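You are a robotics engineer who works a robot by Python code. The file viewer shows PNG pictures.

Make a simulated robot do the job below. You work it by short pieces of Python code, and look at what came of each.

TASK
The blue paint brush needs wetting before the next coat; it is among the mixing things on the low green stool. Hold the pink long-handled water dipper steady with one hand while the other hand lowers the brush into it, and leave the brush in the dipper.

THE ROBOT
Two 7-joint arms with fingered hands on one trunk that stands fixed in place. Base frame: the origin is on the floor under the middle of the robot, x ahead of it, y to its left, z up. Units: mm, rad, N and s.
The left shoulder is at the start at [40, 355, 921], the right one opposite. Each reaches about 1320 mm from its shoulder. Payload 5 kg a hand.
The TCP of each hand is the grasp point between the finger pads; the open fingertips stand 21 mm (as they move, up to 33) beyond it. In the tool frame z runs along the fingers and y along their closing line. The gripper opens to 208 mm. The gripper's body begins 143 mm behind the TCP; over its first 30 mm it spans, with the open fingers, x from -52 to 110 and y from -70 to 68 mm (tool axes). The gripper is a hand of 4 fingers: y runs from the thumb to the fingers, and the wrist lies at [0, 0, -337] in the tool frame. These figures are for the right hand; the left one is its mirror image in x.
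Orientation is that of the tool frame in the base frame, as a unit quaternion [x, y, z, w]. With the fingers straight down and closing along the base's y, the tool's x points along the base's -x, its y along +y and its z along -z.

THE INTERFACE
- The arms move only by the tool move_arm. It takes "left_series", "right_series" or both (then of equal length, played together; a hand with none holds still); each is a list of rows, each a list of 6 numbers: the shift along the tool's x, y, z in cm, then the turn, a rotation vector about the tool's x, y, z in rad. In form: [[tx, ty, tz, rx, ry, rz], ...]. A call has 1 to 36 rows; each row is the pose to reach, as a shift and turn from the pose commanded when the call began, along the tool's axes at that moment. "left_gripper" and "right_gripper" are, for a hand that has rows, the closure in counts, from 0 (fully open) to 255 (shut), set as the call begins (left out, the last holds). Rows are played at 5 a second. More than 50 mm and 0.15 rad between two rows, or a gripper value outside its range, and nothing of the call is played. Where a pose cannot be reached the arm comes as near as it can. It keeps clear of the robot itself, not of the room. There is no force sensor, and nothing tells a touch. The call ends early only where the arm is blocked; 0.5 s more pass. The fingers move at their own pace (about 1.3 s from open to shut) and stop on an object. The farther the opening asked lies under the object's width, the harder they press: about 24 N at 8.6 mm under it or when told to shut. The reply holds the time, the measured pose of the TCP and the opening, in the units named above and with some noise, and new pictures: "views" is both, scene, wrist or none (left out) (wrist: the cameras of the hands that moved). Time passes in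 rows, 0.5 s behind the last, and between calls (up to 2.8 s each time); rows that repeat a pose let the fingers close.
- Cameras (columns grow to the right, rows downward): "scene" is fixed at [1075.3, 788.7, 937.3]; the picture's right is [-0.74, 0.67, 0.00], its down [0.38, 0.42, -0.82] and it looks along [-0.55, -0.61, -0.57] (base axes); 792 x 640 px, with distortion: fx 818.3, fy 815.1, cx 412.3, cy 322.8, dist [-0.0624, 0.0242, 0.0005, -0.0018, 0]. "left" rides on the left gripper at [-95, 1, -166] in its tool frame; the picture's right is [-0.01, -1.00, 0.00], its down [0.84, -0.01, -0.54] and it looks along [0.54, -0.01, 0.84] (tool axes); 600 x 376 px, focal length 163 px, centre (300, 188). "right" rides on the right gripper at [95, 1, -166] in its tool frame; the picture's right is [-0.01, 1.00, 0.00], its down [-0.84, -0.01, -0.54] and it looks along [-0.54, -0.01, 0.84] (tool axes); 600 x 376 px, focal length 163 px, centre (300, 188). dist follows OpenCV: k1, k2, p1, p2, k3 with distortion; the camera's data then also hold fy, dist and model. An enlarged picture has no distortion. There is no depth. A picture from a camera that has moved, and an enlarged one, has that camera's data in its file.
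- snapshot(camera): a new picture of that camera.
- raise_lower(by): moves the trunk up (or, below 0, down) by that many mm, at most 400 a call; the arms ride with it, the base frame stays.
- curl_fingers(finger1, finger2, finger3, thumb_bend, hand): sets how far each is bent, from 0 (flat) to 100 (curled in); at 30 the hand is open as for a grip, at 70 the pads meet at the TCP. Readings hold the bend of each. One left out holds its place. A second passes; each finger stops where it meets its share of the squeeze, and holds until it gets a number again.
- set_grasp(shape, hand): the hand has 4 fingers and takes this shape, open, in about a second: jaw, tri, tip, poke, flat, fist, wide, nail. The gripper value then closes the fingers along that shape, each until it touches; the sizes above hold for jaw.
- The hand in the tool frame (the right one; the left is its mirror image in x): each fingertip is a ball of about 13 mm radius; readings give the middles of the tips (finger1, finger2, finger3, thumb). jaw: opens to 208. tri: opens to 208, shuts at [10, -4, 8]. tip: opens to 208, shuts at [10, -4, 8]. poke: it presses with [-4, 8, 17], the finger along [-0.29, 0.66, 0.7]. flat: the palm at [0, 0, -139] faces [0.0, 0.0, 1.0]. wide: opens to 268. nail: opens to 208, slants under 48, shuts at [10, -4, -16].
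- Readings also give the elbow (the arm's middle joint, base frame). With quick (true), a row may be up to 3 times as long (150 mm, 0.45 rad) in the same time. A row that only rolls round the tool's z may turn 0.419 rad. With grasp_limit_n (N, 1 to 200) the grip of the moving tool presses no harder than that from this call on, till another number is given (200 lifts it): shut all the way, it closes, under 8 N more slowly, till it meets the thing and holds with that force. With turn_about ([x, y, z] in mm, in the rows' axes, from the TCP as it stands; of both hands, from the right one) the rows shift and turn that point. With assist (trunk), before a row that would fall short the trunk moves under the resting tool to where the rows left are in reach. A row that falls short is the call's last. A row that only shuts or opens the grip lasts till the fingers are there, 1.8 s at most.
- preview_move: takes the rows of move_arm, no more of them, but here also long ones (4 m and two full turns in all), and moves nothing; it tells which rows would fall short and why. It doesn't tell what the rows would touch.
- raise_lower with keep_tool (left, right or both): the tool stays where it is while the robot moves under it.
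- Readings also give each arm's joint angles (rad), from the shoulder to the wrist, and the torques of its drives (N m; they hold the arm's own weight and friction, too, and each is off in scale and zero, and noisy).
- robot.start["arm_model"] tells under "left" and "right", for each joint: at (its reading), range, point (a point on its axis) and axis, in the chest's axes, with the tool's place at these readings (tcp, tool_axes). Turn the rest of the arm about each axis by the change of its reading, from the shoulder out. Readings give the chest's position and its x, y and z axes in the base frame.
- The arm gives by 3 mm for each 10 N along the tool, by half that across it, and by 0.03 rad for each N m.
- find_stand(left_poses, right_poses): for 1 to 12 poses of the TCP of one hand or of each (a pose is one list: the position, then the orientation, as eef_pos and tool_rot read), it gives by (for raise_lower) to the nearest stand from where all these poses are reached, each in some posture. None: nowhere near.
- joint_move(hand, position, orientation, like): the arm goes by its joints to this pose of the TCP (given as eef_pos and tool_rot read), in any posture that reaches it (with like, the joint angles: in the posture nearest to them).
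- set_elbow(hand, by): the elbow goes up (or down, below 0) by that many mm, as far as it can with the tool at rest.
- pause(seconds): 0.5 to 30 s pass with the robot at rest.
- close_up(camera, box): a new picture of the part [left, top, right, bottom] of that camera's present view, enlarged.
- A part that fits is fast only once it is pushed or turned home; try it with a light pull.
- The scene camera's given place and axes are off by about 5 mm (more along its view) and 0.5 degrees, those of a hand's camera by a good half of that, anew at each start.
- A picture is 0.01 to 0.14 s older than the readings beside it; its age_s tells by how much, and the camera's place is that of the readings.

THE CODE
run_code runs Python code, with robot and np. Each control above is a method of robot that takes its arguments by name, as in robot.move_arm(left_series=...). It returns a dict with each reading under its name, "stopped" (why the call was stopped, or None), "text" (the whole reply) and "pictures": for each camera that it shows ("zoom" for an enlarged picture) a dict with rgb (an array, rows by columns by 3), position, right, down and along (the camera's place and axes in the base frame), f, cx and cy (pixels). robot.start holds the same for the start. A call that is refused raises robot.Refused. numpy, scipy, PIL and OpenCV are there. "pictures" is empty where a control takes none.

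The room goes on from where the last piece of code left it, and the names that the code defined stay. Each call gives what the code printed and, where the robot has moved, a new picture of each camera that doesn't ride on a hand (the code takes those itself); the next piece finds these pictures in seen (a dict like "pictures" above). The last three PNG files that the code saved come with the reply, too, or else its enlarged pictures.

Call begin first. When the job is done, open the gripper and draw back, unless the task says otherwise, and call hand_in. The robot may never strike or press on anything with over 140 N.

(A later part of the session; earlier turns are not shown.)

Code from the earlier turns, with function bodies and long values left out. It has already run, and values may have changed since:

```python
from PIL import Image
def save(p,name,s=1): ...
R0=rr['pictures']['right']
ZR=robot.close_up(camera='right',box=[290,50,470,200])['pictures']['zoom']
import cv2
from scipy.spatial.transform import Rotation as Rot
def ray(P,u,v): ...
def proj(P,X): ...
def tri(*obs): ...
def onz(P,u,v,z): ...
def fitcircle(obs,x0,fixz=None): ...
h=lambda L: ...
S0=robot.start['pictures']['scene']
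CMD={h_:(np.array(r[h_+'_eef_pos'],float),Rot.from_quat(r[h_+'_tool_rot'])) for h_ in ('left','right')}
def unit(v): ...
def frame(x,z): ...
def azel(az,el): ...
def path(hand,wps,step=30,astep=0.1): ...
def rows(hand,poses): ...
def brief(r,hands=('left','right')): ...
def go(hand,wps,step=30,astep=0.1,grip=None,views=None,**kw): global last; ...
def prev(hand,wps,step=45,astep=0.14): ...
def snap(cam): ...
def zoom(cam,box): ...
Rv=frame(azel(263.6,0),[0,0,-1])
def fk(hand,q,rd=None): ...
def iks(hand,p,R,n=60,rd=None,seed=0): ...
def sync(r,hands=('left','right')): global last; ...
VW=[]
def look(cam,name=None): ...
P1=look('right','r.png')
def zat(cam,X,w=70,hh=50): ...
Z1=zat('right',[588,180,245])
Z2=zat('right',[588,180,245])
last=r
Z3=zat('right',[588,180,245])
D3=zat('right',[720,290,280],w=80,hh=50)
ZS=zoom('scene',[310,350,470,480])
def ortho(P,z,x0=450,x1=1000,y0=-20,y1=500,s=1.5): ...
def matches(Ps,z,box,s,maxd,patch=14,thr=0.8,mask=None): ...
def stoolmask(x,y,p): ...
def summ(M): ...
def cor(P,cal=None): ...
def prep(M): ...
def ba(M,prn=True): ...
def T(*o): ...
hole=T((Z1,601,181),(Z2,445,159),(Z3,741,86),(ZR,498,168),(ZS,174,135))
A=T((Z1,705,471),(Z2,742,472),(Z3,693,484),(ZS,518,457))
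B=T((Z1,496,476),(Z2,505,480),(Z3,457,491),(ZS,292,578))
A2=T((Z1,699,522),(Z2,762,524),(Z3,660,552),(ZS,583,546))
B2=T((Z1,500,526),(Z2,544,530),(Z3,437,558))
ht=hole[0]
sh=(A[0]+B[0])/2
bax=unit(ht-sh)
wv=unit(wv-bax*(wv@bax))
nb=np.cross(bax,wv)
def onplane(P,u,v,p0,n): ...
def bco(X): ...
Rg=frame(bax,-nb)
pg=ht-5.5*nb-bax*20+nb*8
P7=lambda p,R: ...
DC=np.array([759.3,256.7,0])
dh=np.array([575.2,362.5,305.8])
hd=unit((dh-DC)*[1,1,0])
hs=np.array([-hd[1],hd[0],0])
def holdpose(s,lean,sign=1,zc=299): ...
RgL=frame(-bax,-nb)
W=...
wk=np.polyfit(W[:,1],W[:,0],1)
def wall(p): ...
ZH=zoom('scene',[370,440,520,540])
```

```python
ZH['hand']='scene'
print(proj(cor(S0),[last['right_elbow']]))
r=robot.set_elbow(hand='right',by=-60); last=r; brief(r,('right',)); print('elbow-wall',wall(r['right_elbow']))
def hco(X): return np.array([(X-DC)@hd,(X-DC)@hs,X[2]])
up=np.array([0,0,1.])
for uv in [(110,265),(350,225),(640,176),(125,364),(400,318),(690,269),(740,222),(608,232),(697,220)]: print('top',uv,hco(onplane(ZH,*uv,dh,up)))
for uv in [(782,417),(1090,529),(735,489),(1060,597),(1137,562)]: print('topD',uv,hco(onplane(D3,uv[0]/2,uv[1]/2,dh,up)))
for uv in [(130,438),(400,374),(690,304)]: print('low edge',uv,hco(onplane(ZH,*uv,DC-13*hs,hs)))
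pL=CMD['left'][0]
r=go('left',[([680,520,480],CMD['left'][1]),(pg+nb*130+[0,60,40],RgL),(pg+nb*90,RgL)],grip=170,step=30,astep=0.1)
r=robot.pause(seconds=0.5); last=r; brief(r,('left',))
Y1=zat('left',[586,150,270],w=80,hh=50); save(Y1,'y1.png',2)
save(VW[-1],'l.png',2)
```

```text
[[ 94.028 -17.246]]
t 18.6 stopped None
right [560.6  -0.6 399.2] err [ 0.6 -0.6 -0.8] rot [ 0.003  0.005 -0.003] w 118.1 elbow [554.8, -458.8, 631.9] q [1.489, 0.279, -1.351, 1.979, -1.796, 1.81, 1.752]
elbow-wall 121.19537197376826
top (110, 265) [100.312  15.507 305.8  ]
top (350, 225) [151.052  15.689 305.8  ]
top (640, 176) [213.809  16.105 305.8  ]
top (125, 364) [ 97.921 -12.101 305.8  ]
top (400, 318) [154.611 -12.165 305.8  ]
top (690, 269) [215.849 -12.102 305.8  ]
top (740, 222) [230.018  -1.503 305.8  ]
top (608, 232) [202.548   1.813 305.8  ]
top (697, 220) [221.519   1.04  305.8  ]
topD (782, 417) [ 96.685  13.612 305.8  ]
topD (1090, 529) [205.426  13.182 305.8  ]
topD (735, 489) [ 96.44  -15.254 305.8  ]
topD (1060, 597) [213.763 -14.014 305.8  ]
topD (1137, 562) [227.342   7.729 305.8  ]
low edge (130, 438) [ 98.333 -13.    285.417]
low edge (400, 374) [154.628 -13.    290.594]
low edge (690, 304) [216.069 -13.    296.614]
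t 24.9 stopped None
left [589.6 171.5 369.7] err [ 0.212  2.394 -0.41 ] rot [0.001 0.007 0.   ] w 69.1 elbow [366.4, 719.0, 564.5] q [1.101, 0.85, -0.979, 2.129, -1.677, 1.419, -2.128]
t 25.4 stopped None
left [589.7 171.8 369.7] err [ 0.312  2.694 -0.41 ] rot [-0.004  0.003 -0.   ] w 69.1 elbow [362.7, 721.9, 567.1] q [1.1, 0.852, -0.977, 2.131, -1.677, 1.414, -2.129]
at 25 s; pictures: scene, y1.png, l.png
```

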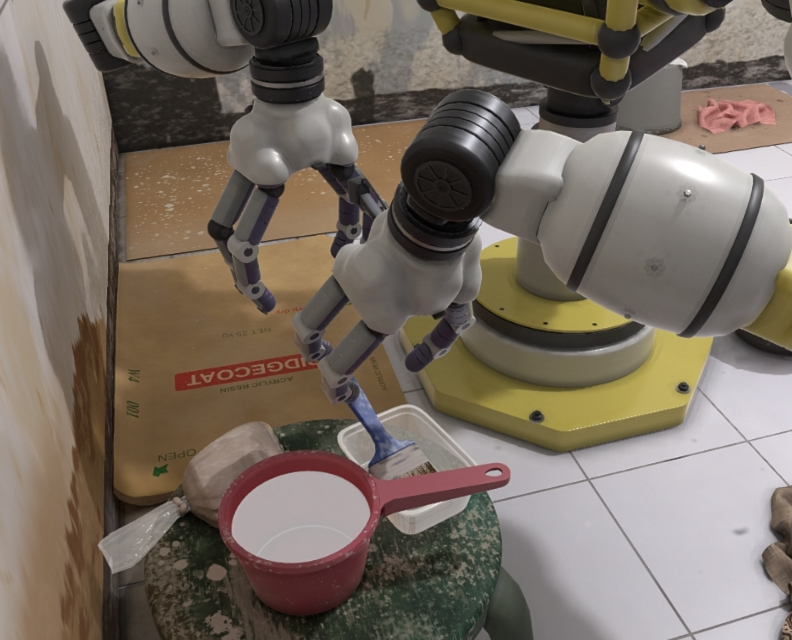

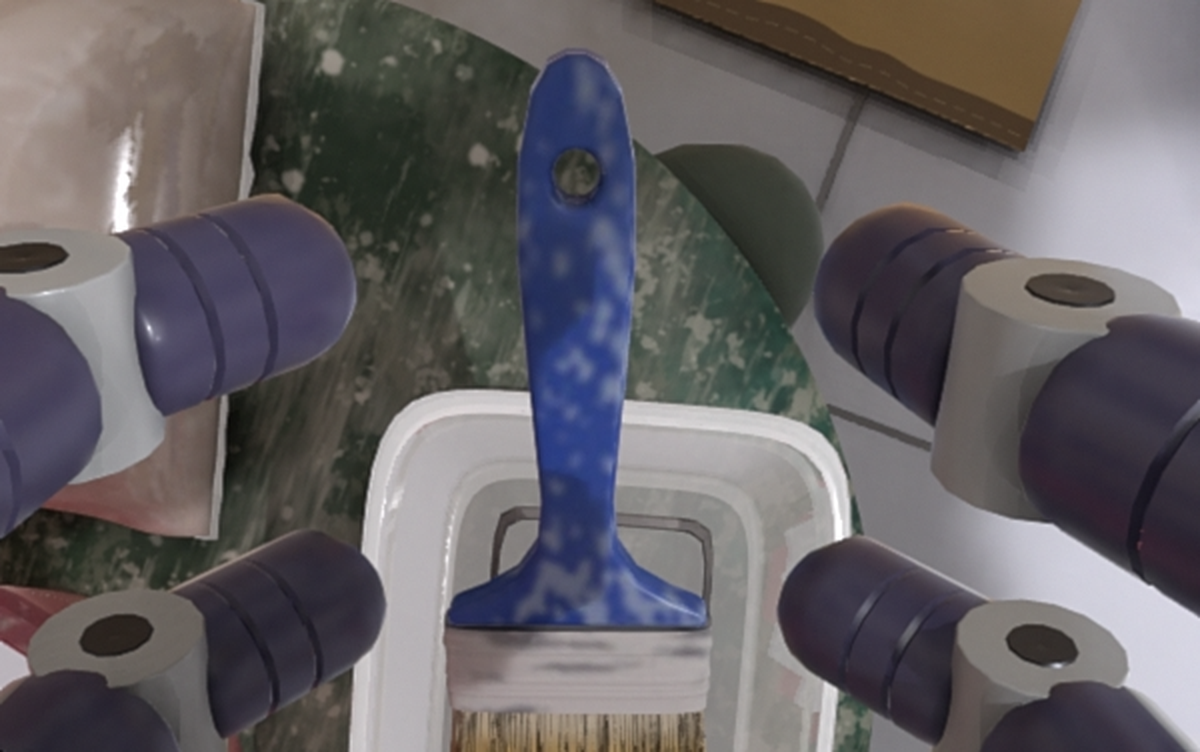

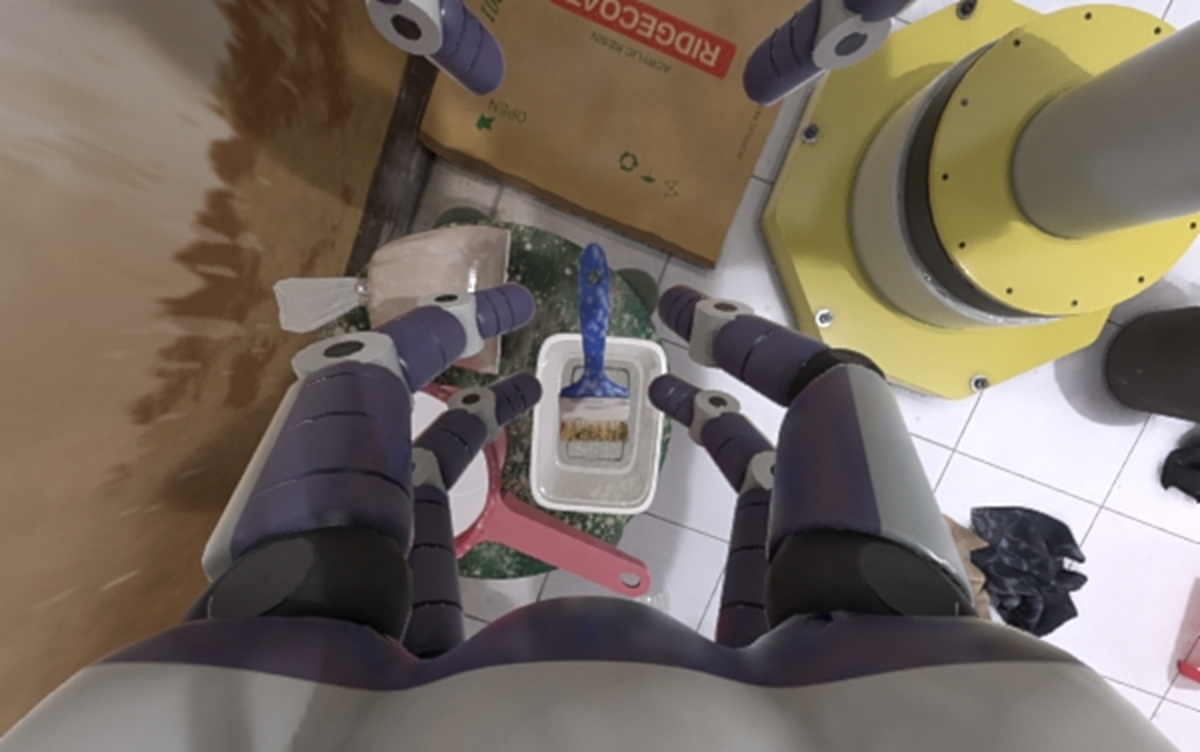

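```python
sync(last,('left',))
from PIL import ImageDraw
def blue(P):
    a=np.asarray(P['rgb']).astype(float); return ((a[...,2]-a[...,0])/(a.sum(2)+30)>0.06).astype(np.float32)
tiles=[]
for s in (5,-25,-50):
    w,n=np.meshgrid(np.arange(-20,20,0.1),np.arange(8,-22,-0.1))
    X=ht+s*bax+w.reshape(-1,1)*wv+n.reshape(-1,1)*nb
    acc=np.zeros(w.shape); k=0
    for P in (Z1,Z2,Z3,ZR,ZS,Y1):
        uv=proj(cor(P),X).reshape(*w.shape,2).astype(np.float32)
        m=cv2.morphologyEx(blue(P),cv2.MORPH_CLOSE,np.ones((15,15)))
        acc+=cv2.remap(m,uv[...,0]-.5,uv[...,1]-.5,cv2.INTER_LINEAR); k+=1
    im=np.repeat((acc/k)[...,None]**2*255,3,2).astype(np.uint8)
    im[80,:]=[255,0,0]; im[:,200]=[255,0,0]; im[130,::4]=[0,255,0]; im[180,::4]=[0,255,0]
    tiles.append(im)
    ins=acc>k-0.5; print(s,'w',w[ins].min(),w[ins].max(),'n',n[ins].min(),n[ins].max(),'centroid',w[ins].mean(),n[ins].mean())
Image.fromarray(np.hstack(tiles)).save('cs.png')
def tips(rd,hand): return np.array(rd[hand+'_eef_pos'])+Rot.from_quat(rd[hand+'_tool_rot']).apply(rd[hand+'_fingertips'])
def overlay(P,name,pts=(),balls=(),s=2):
    Q=cor(P); im=Image.fromarray(np.asarray(P['rgb']).astype(np.uint8)); im=im.resize((int(im.width*s),int(im.height*s)),Image.LANCZOS); d=ImageDraw.Draw(im)
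    for X in pts:
        u,v=proj(Q,X)[0]*s; d.ellipse([u-2,v-2,u+2,v+2],fill=(0,255,0))
    for X in balls:
        a=unit(X-Q['position']); e1=unit(np.cross(a,[0.1,0.2,1])); e2=np.cross(a,e1); t=np.linspace(0,2*np.pi,40)[:,None]
        d.line([tuple(x) for x in proj(Q,X+13*(np.cos(t)*e1+np.sin(t)*e2))*s],fill=(255,255,0))
    im.save(name)
overlay(Y1,'y1.png',[ht,A[0],B[0],A2[0],B2[0],ht+26*bax-5*nb],tips(last,'left'))
```

```text
5 w -8.69999999999984 12.600000000000463 n -21.899999999999892 8.0 centroid 1.7218904678272287 -4.601740380009535
-25 w -10.599999999999866 13.400000000000475 n -21.899999999999892 8.0 centroid 0.43626771948363874 -6.196366761397426
-50 w -9.39999999999985 11.600000000000449 n -21.899999999999892 8.0 centroid 0.3515749751740727 -6.424196623634508
at 25 s; pictures: cs.png, y1.png
```

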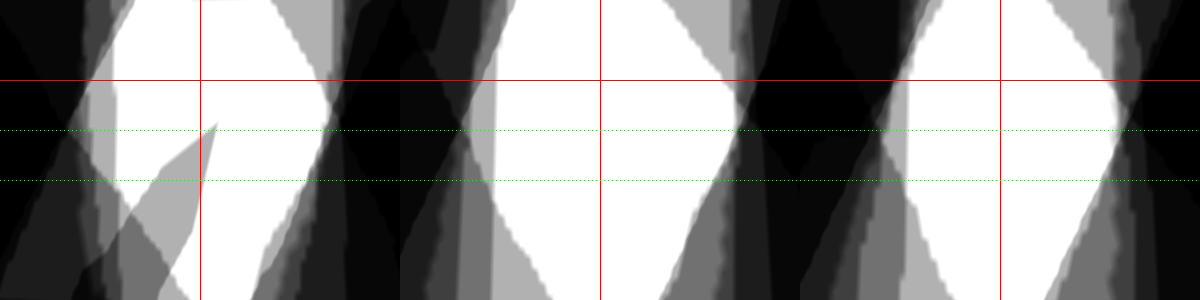

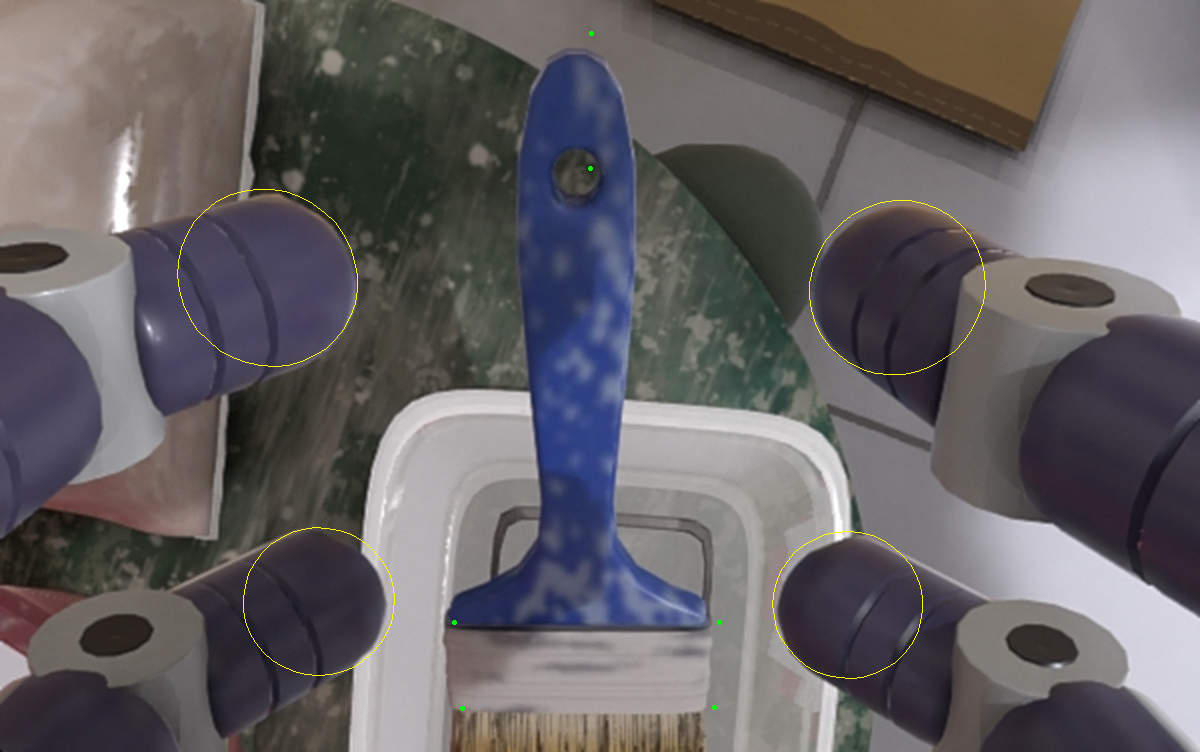

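```python
for z in (248,252,256,260):
    print(z,[tuple(np.round(bco(onz(cor(P),u/2,v/2,z))[[0,2]],1)) for P,u,v in [(Y1,530,390),(Y1,630,400),(Z1,560,305),(Z1,645,310),(Z3,600,277),(Z3,710,281),(Z2,470,293),(Z2,590,287),(ZS,2*245,2*351),(ZS,2*328,2*317)]])
print(last['left_fingertips'])
for uv in [(577,176),(577,50),(578,628)]: print(bco(onplane(Y1,uv[0]/2,uv[1]/2,ht,nb)))
pg=ht-19*bax+1.5*wv+(-5+8)*nb
r=go('left',[(pg+nb*30,RgL)],step=15,grip=185); r=robot.pause(seconds=0.6); last=r; brief(r,('left',)); print(r['left_fingertips'])
Y2=zat('left',pg-8*nb,w=80,hh=50)
overlay(Y2,'y2.png',[ht,A[0],B[0],A2[0],B2[0],ht+26*bax-5*nb],tips(last,'left'))
X2=zat('right',pg,w=56,hh=35)
overlay(X2,'x2.png',[ht,A[0],B[0],A2[0],B2[0],ht+26*bax-5*nb],tips(last,'left'))
```

```text
248 [(np.float64(-62.8), np.float64(-22.9)), (np.float64(-64.8), np.float64(-21.9)), (np.float64(-64.8), np.float64(-21.8)), (np.float64(-66.8), np.float64(-20.9)), (np.float64(-64.0), np.float64(-22.3)), (np.float64(-65.7), np.float64(-21.5)), (np.float64(-64.1), np.float64(-22.2)), (np.float64(-63.4), np.float64(-22.6)), (np.float64(-52.8), np.float64(-28.2)), (np.float64(-54.6), np.float64(-27.3))]
252 [(np.float64(-61.0), np.float64(-19.3)), (np.float64(-63.1), np.float64(-18.3)), (np.float64(-61.8), np.float64(-18.9)), (np.float64(-63.8), np.float64(-18.0)), (np.float64(-61.5), np.float64(-19.1)), (np.float64(-63.2), np.float64(-18.3)), (np.float64(-61.0), np.float64(-19.3)), (np.float64(-60.4), np.float64(-19.7)), (np.float64(-54.5), np.float64(-22.8)), (np.float64(-56.2), np.float64(-22.0))]
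256 [(np.float64(-59.3), np.float64(-15.7)), (np.float64(-61.3), np.float64(-14.7)), (np.float64(-58.9), np.float64(-15.9)), (np.float64(-60.8), np.float64(-15.0)), (np.float64(-59.0), np.float64(-15.9)), (np.float64(-60.7), np.float64(-15.1)), (np.float64(-57.9), np.float64(-16.4)), (np.float64(-57.3), np.float64(-16.8)), (np.float64(-56.1), np.float64(-17.4)), (np.float64(-57.8), np.float64(-16.6))]
260 [(np.float64(-57.6), np.float64(-12.1)), (np.float64(-59.5), np.float64(-11.1)), (np.float64(-55.9), np.float64(-13.0)), (np.float64(-57.8), np.float64(-12.1)), (np.float64(-56.6), np.float64(-12.6)), (np.float64(-58.2), np.float64(-11.9)), (np.float64(-54.8), np.float64(-13.5)), (np.float64(-54.2), np.float64(-14.0)), (np.float64(-57.7), np.float64(-12.0)), (np.float64(-59.5), np.float64(-11.2))]
[[-29.9, 47.4, 7.7], [29.3, 46.5, 7.8], [29.5, -46.6, 8.2], [-28.6, -47.3, 9.5]]
[-1.56   2.772 -0.   ]
[23.728  2.795  0.   ]
[-121.28    2.4    -0.  ]
t 26.8 stopped None
left [586.4 139.4 316.7] err [-1.521 -1.173 -1.187] rot [-0.001 -0.006  0.001] w 58.0 elbow [365.9, 697.8, 535.4] q [1.047, 0.796, -1.03, 2.094, -1.768, 1.361, -2.131]
t 27.4 stopped None
left [586.4 139.5 316.7] err [-1.521 -1.073 -1.187] rot [-0.004 -0.009  0.   ] w 58.0 elbow [364.6, 698.7, 535.7] q [1.045, 0.796, -1.028, 2.096, -1.77, 1.36, -2.131]
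[[-28.7, 41.4, 7.9], [29.4, 40.8, 8.3], [29.5, -40.7, 7.8], [-29.2, -42.4, 7.1]]
at 27 s; pictures: scene, y2.png, x2.png
```

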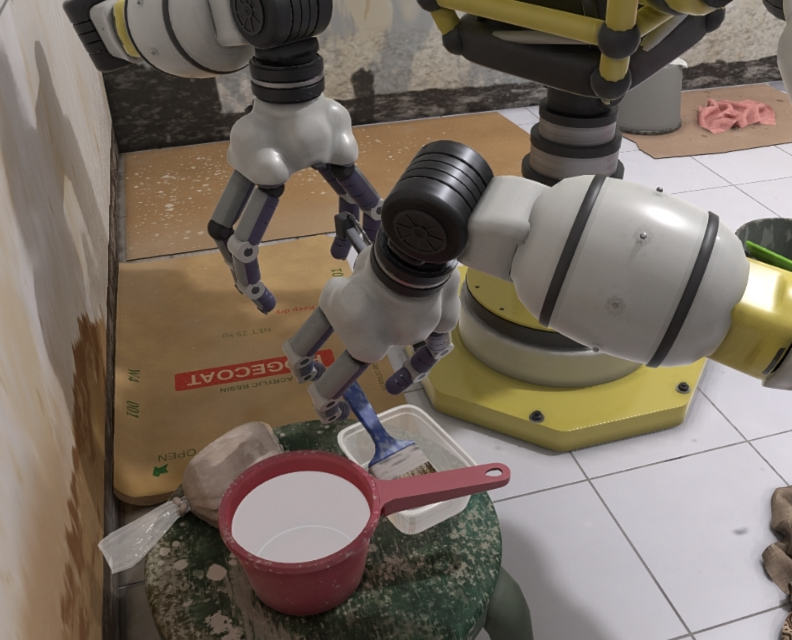

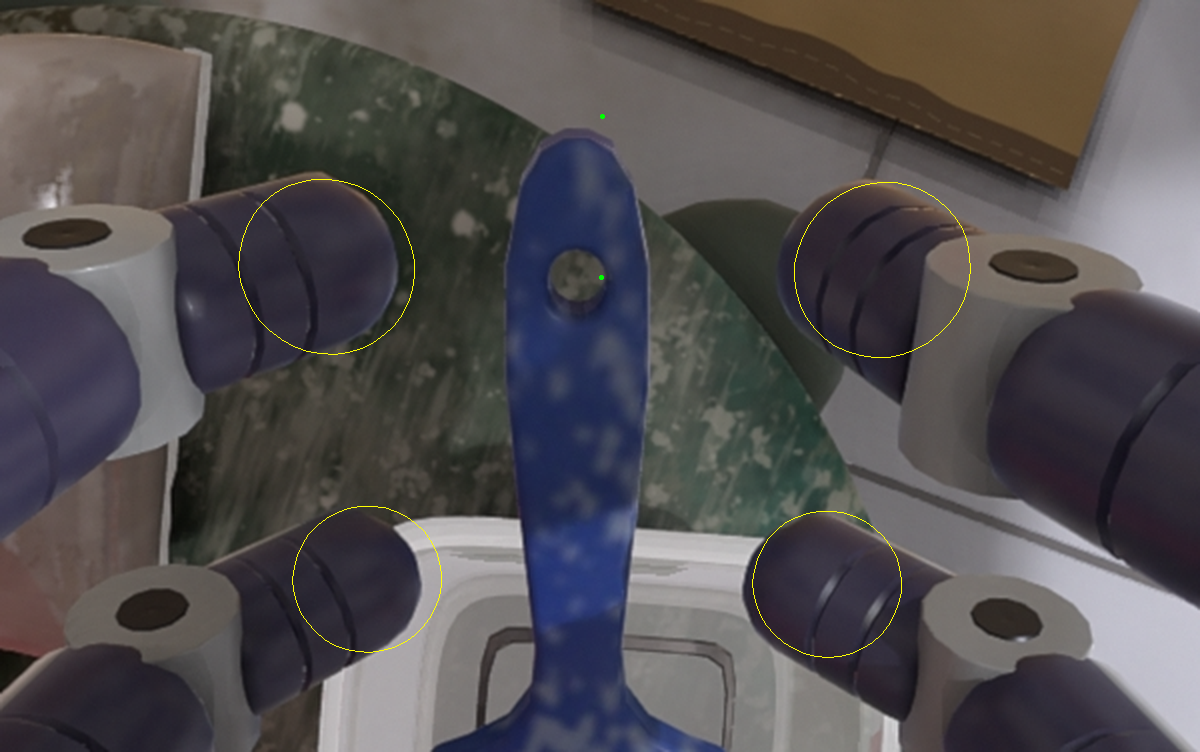

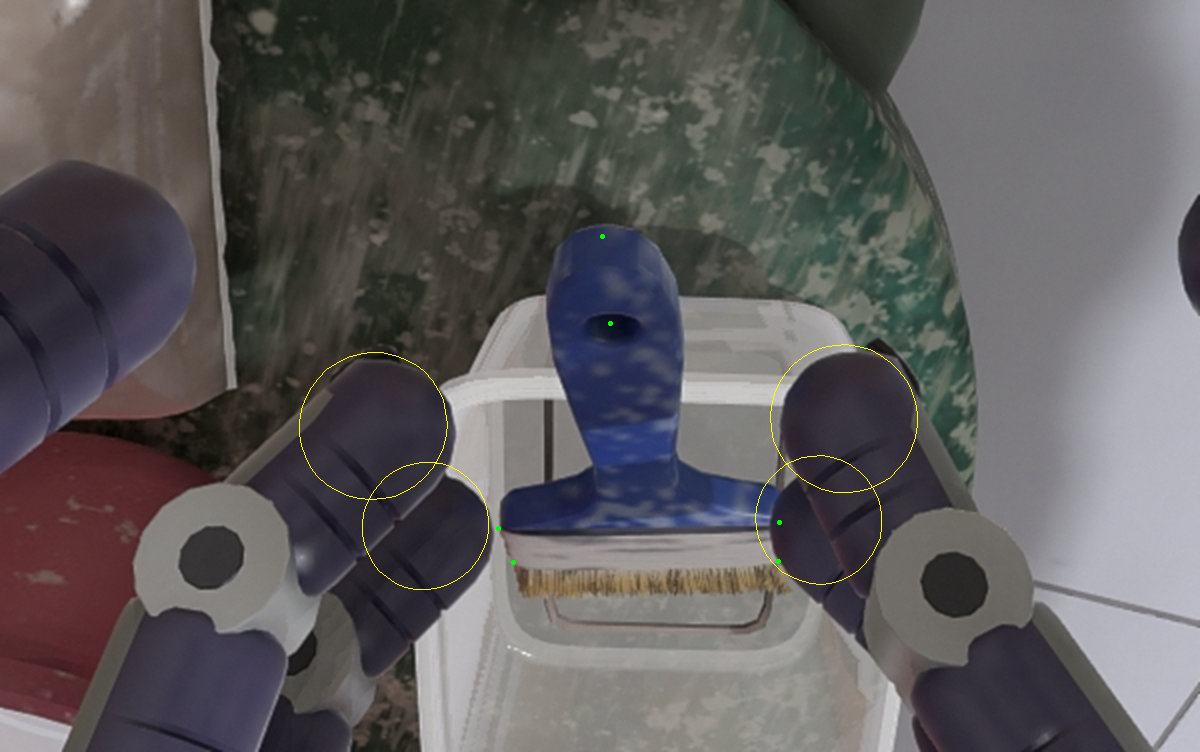

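```python
pg=ht-17.5*bax+1.5*wv+(-4.7+8)*nb
off=np.array([-1.5,-1.1,-1.2])
r=go('left',[(pg-off+nb*3,RgL)],step=7,grip=200); r=robot.pause(seconds=0.6); last=r; brief(r,('left',))
print([bco(t) for t in tips(last,'left')])
Y3=zat('left',pg-8*nb,w=80,hh=50); overlay(Y3,'y3.png',[ht],tips(last,'left'))
X3=zat('right',pg,w=48,hh=30); overlay(X3,'x3.png',[ht,ht+11.5*bax-4.7*nb+11*wv,ht+11.5*bax-4.7*nb-11*wv,ht-46.5*bax-4.7*nb+12*wv,ht-46.5*bax-4.7*nb-12*wv],tips(last,'left'))
S3=zoom('scene',[290,320,450,450]); save(S3,'s3.png')
```

```text
t 28.5 stopped None
left [588.4 125.9 295.9] err [ 0.397 -2.109 -0.243] rot [-0.003 -0.007 -0.   ] w 45.4 elbow [366.4, 688.1, 522.5] q [1.03, 0.77, -1.051, 2.073, -1.805, 1.344, -2.133]
t 29.1 stopped None
left [588.6 126.  296.1] err [ 0.597 -2.009 -0.043] rot [-0.004 -0.009  0.   ] w 45.7 elbow [366.4, 688.1, 522.5] q [1.03, 0.77, -1.051, 2.075, -1.805, 1.342, -2.131]
[array([13.233, 38.998, -0.284]), array([-44.765,  38.313,  -0.786]), array([-45.887, -31.689,  -0.306]), array([ 12.724, -31.098,  -1.3  ])]
at 29 s; pictures: scene, y3.png, x3.png, s3.png
```

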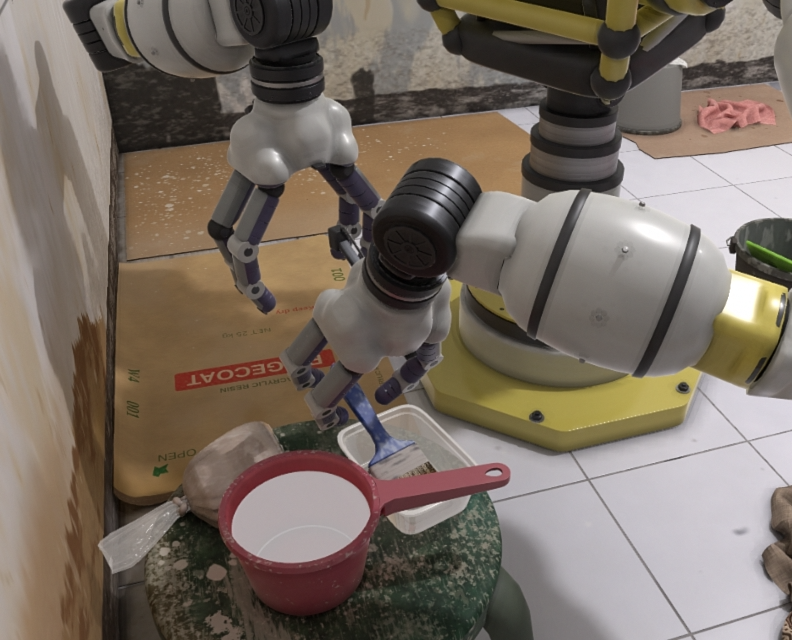

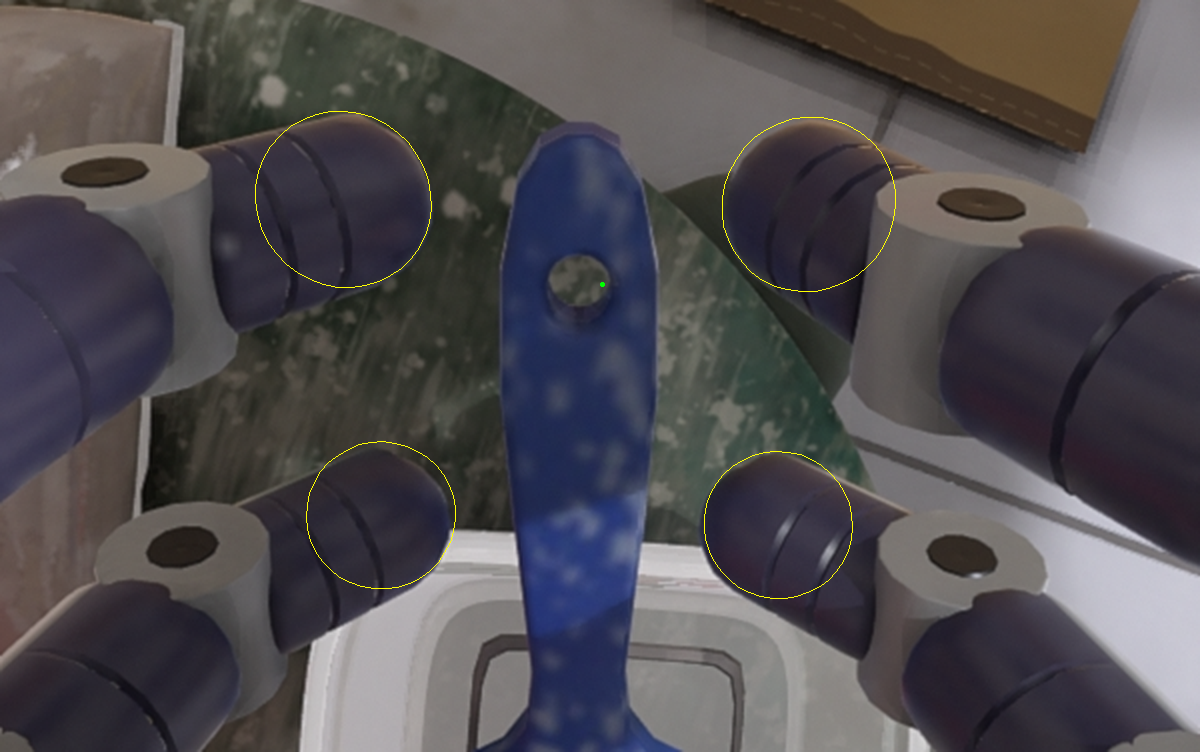

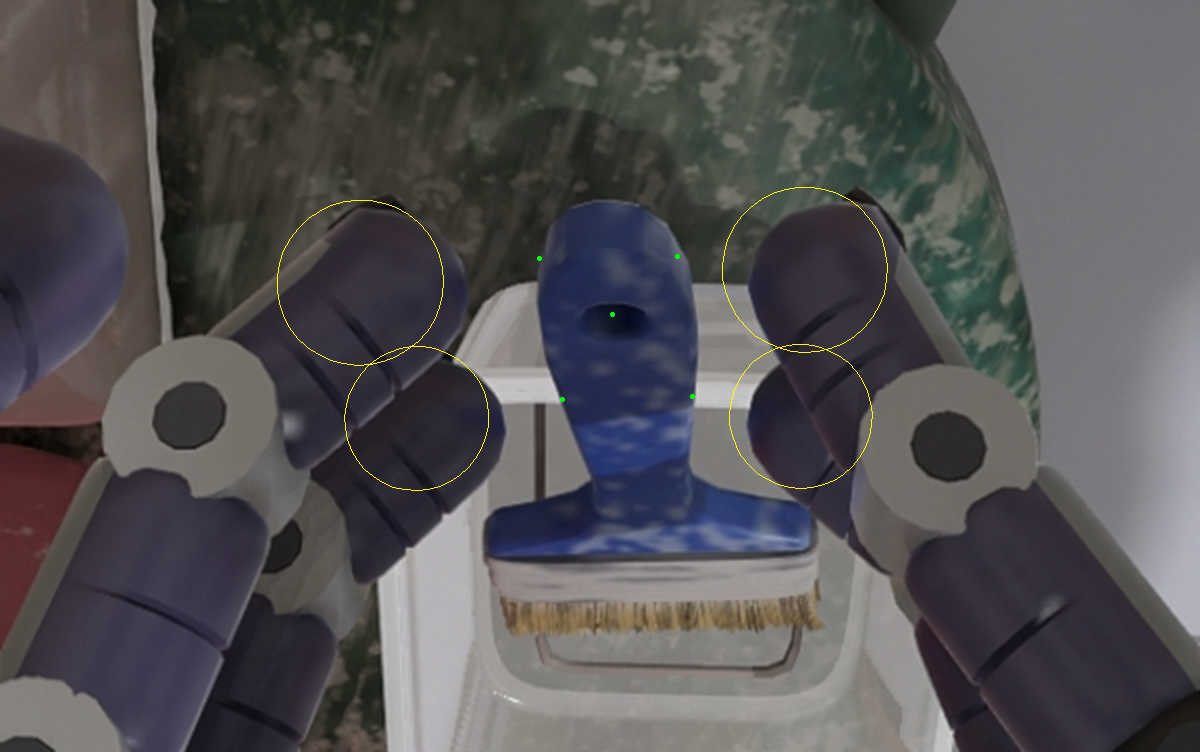

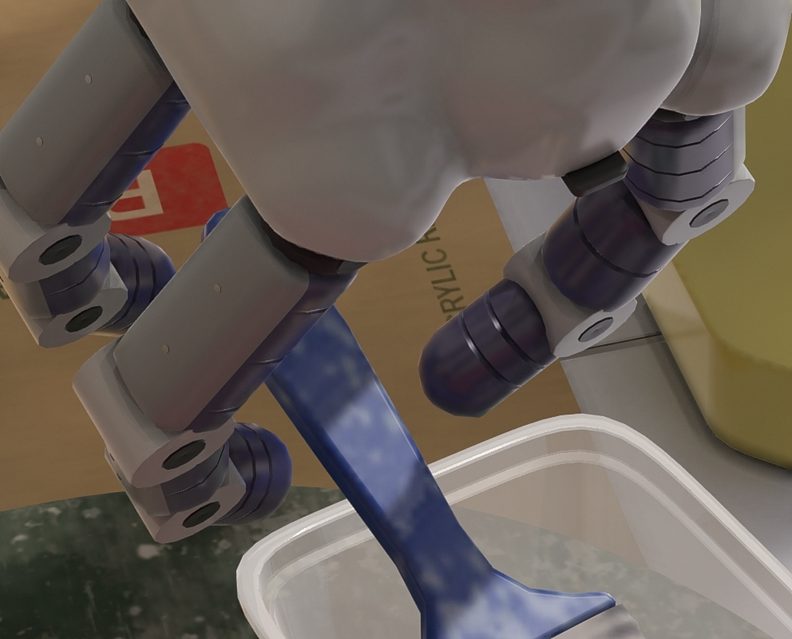

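```python
r=go('left',[(CMD['left'][0]-5*nb-0.8*bax,RgL)],step=3,grip=200); r=robot.pause(seconds=0.6); last=r; brief(r,('left',))
print([bco(t) for t in tips(last,'left')])
X4=zat('right',pg,w=48,hh=30); overlay(X4,'x4.png',[ht,ht+11.5*bax-4.7*nb+11*wv,ht+11.5*bax-4.7*nb-11*wv,ht-46.5*bax-4.7*nb+12*wv,ht-46.5*bax-4.7*nb-12*wv],tips(last,'left'))
S4=zoom('scene',[290,320,450,450]); save(S4,'s4.png')
```

```text
t 29.8 stopped None
left [588.1 124.9 290.5] err [ 0.27  -1.503 -0.844] rot [ 0.    -0.007  0.002] w 45.7 elbow [367.3, 683.6, 520.7] q [1.026, 0.766, -1.054, 2.066, -1.81, 1.339, -2.138]
t 30.4 stopped None
left [588.1 124.8 290.8] err [ 0.27  -1.603 -0.544] rot [-0.001 -0.006  0.002] w 45.7 elbow [369.4, 684.9, 518.7] q [1.026, 0.766, -1.052, 2.068, -1.81, 1.339, -2.136]
[array([11.922, 38.549, -5.759]), array([-46.078,  37.98 ,  -6.105]), array([-47.342, -32.018,  -5.374]), array([ 11.267, -31.549,  -6.525])]
at 30 s; pictures: scene, x4.png, s4.png
```

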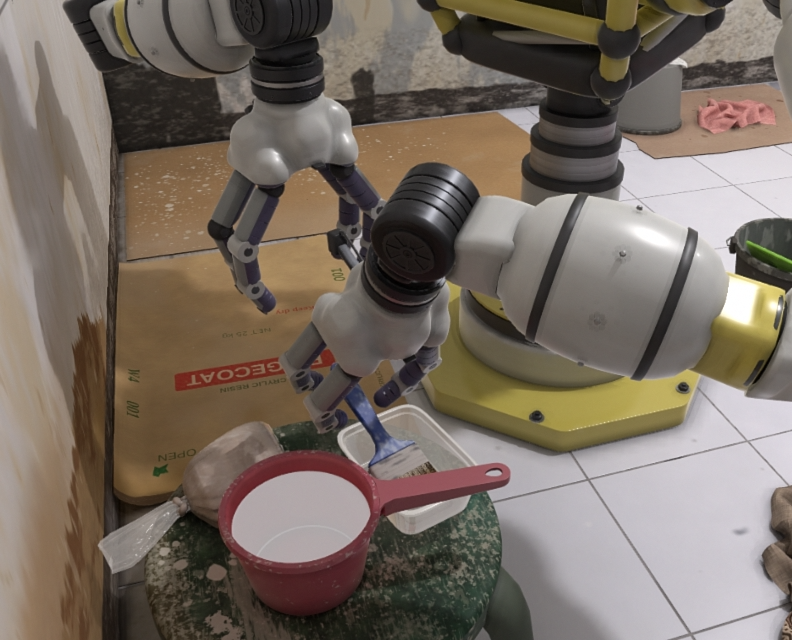

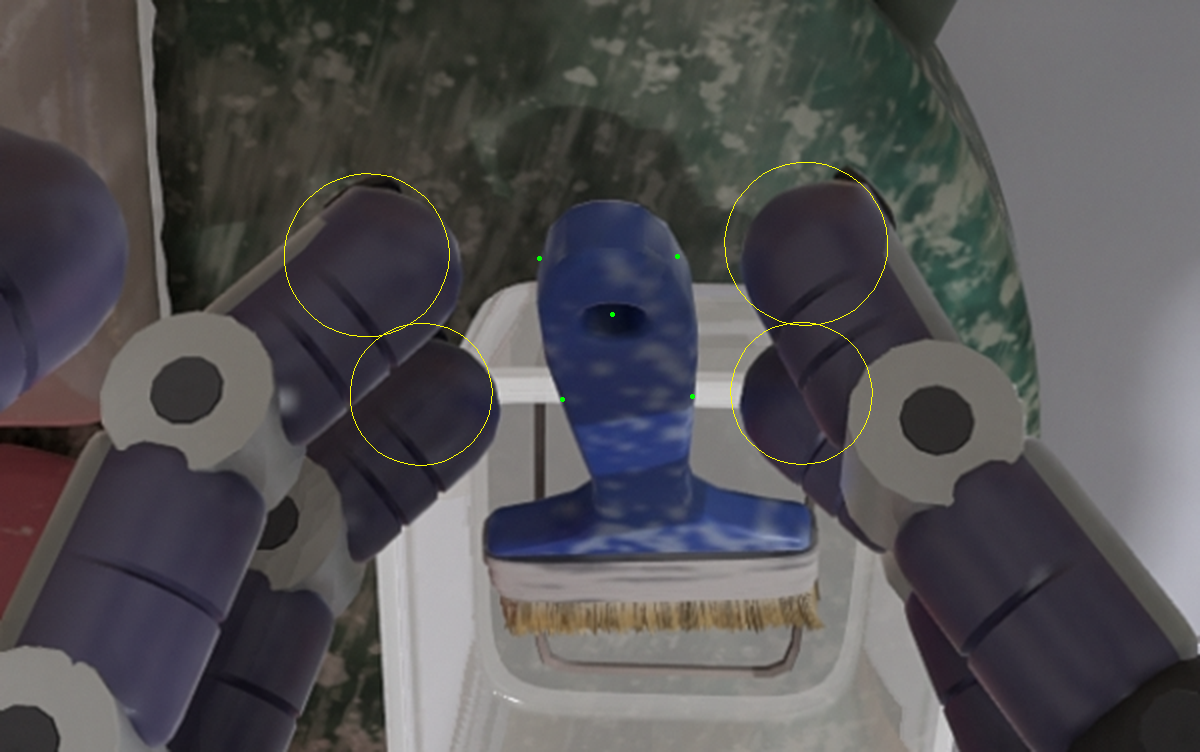

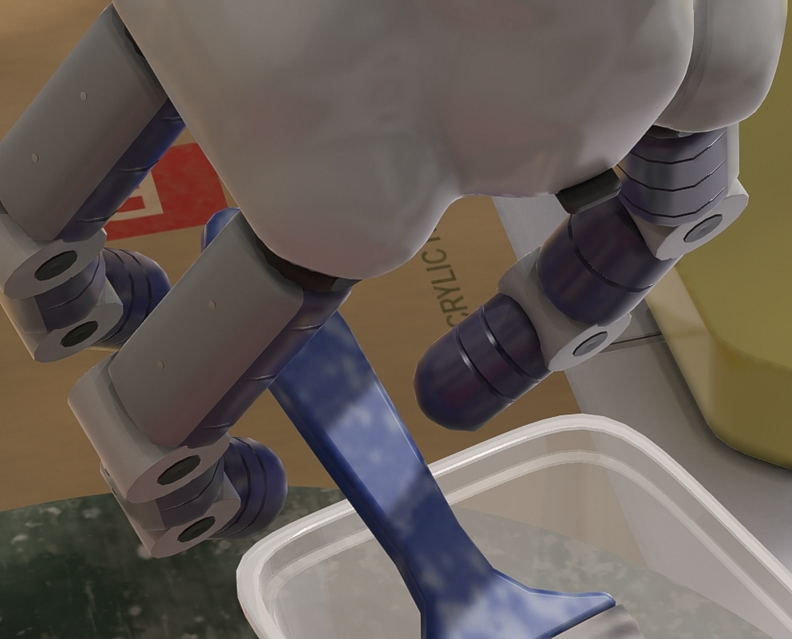

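```python
r=go('left',[(CMD['left'][0]-1.5*wv-0.3*nb,RgL)],step=3,grip=200)
def hold(hand,n,grip,**kw):
    global last
    r=robot.move_arm(**{hand+'_series':[[0]*6]*n,hand+'_gripper':grip},**kw); last=r; brief(r,(hand,)); print(r[hand+'_fingertips'],r[hand+'_bend']); return r
r=hold('left',6,255,grasp_limit_n=6)
r=hold('left',4,255,grasp_limit_n=16)
X5=zat('right',pg,w=48,hh=30); overlay(X5,'x5.png',[ht])
Y5=zat('left',pg-50*bax,w=96,hh=60); overlay(Y5,'y5.png',[ht,A[0],B[0]])
print(r['text'])
```

```text
t 31.0 stopped None
left [586.2 126.2 293.2] err [-0.122 -0.211  2.116] rot [-0.004 -0.006  0.   ] w 45.7 elbow [369.4, 684.9, 518.7] q [1.025, 0.768, -1.054, 2.073, -1.813, 1.337, -2.131]
t 33.4 stopped None
left [586.2 126.2 293.1] err [-0.122 -0.211  2.016] rot [-0.003 -0.009  0.006] w 21.0 elbow [369.4, 684.9, 518.7] q [1.025, 0.768, -1.054, 2.073, -1.812, 1.337, -2.133]
[[-28.7, 21.7, 6.4], [29.5, 23.5, 8.1], [28.9, -22.3, 8.4], [-28.8, -21.9, 7.4]] [67.0, 66.0, 67.0, 66.0]
t 34.3 stopped None
left [586.2 126.2 293. ] err [-0.122 -0.211  1.916] rot [-0.003 -0.009  0.006] w 19.7 elbow [365.9, 688.2, 523.0] q [1.025, 0.768, -1.054, 2.073, -1.812, 1.337, -2.133]
[[-28.4, 21.6, 6.4], [29.7, 22.0, 7.1], [28.9, -20.9, 6.7], [-30.0, -20.5, 8.2]] [67.0, 67.0, 67.0, 67.0]
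t: 34.3
left_eef_pos: [586.2, 126.2, 293.0]
left_tool_rot: [0.72, 0.65, -0.18, 0.164]
left_grip_width: 19.7
left_shape: jaw
left_bend: [67.0, 67.0, 67.0, 67.0]
left_fingertips: [[-28.4, 21.6, 6.4], [29.7, 22.0, 7.1], [28.9, -20.9, 6.7], [-30.0, -20.5, 8.2]]
left_joint angles: [1.025, 0.768, -1.054, 2.073, -1.812, 1.337, -2.133]
left_joint torques: [44.19, 14.27, 26.42, 16.43, 1.09, -1.51, 0.59]
left_elbow: [365.9, 688.2, 523.0]
right_eef_pos: [558.2, -1.6, 398.8]
right_tool_rot: [-0.667, 0.745, -0.003, -0.002]
right_grip_width: 118.1
right_shape: jaw
right_bend: [47.0, 47.0, 47.0, 47.0]
right_fingertips: [[28.2, 71.8, 7.8], [-29.3, 71.9, 8.1], [-28.8, -71.7, 7.7], [29.1, -71.9, 9.3]]
right_joint angles: [1.489, 0.278, -1.353, 1.979, -1.796, 1.81, 1.752]
right_joint torques: [44.67, -5.72, 22.27, 5.03, -0.04, 0.27, 0.61]
right_elbow: [553.6, -460.5, 634.0]
left joints allow a turn about the tool's z of: [0.873, -5.411]
trunk travel left (down, up): [-160.0, 461.0]
chest position: [56.2, 0.5, 782.9]
chest axes: [[0.975, 0.0, -0.2221], [0.0, 1.0, 0.0], [0.2221, 0.0, 0.975]]
at 34 s; pictures: scene, x5.png, y5.png
```

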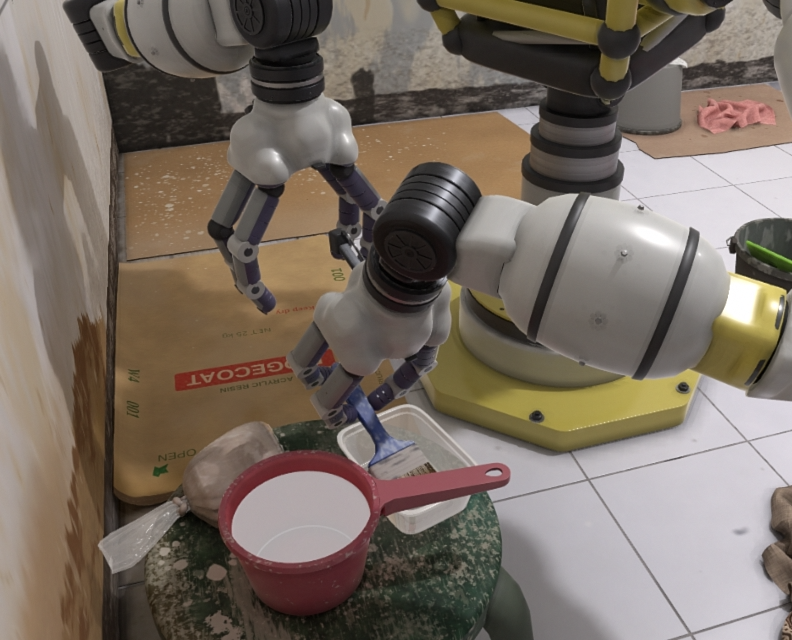

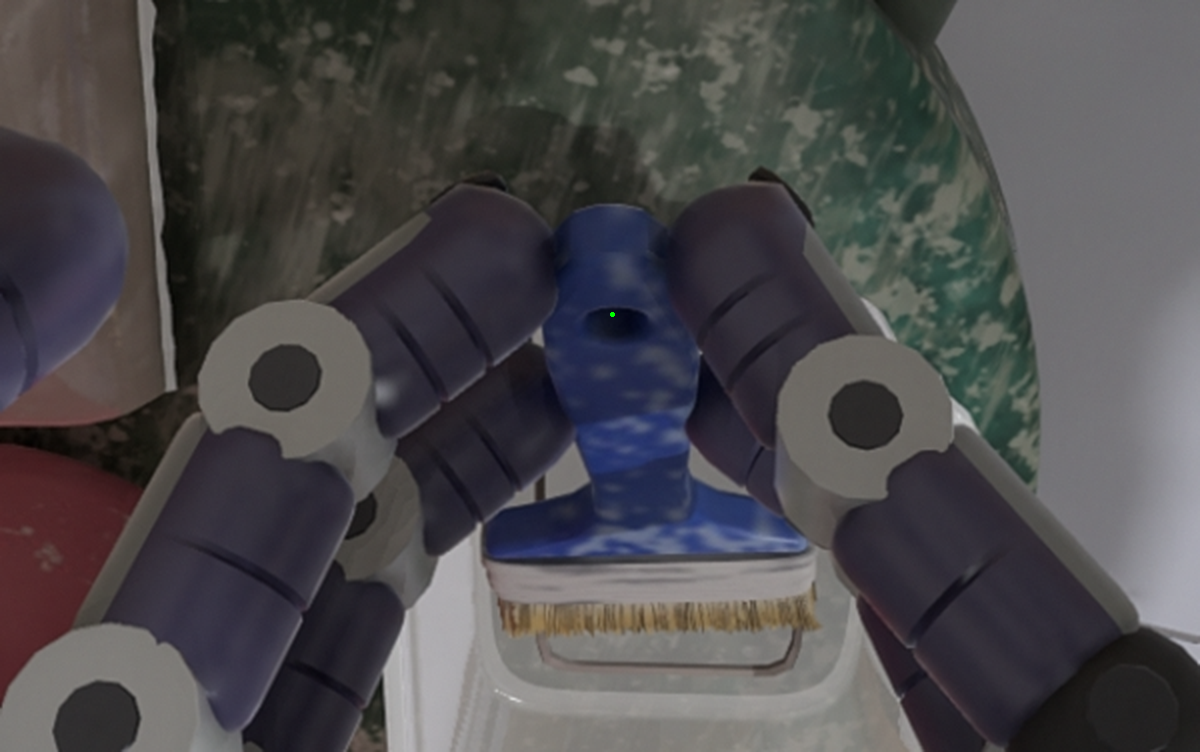

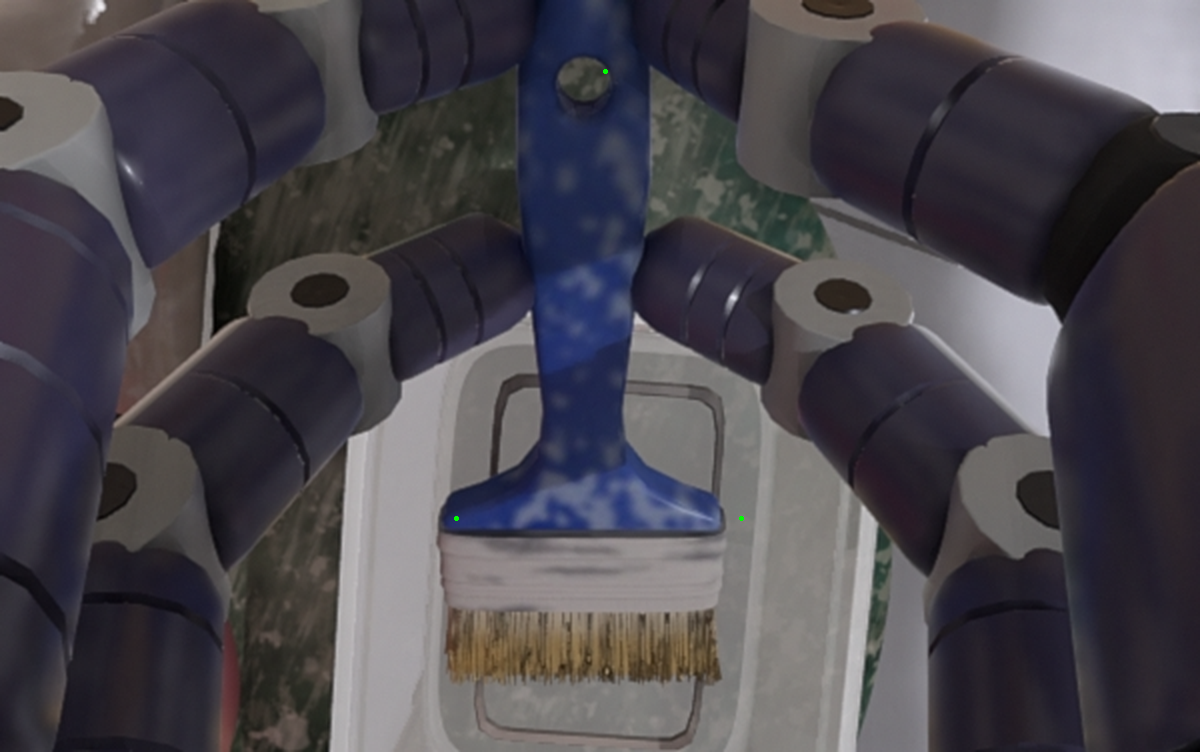

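```python
c=proj(VW[-1],[pg-50*bax])[0]; BOX=[c[0]-96,c[1]-60,c[0]+96,c[1]+60]
r=go('left',[(CMD['left'][0]+[0,0,35],RgL)],step=6)
r=robot.pause(seconds=0.5); last=r
Y6=zoom('left',BOX); save(Y6,'y6.png',2)
X6=zat('right',pg+[0,40,10],w=64,hh=40); save(X6,'x6.png',2)
```

```text
t 36.0 stopped None
left [586.2 124.  326.7] err [-0.122 -2.411  0.616] rot [ 0.002 -0.004 -0.003] w 19.7 elbow [376.7, 686.8, 534.0] q [1.065, 0.768, -1.031, 2.098, -1.772, 1.381, -2.096]
at 36 s; pictures: scene, y6.png, x6.png
```

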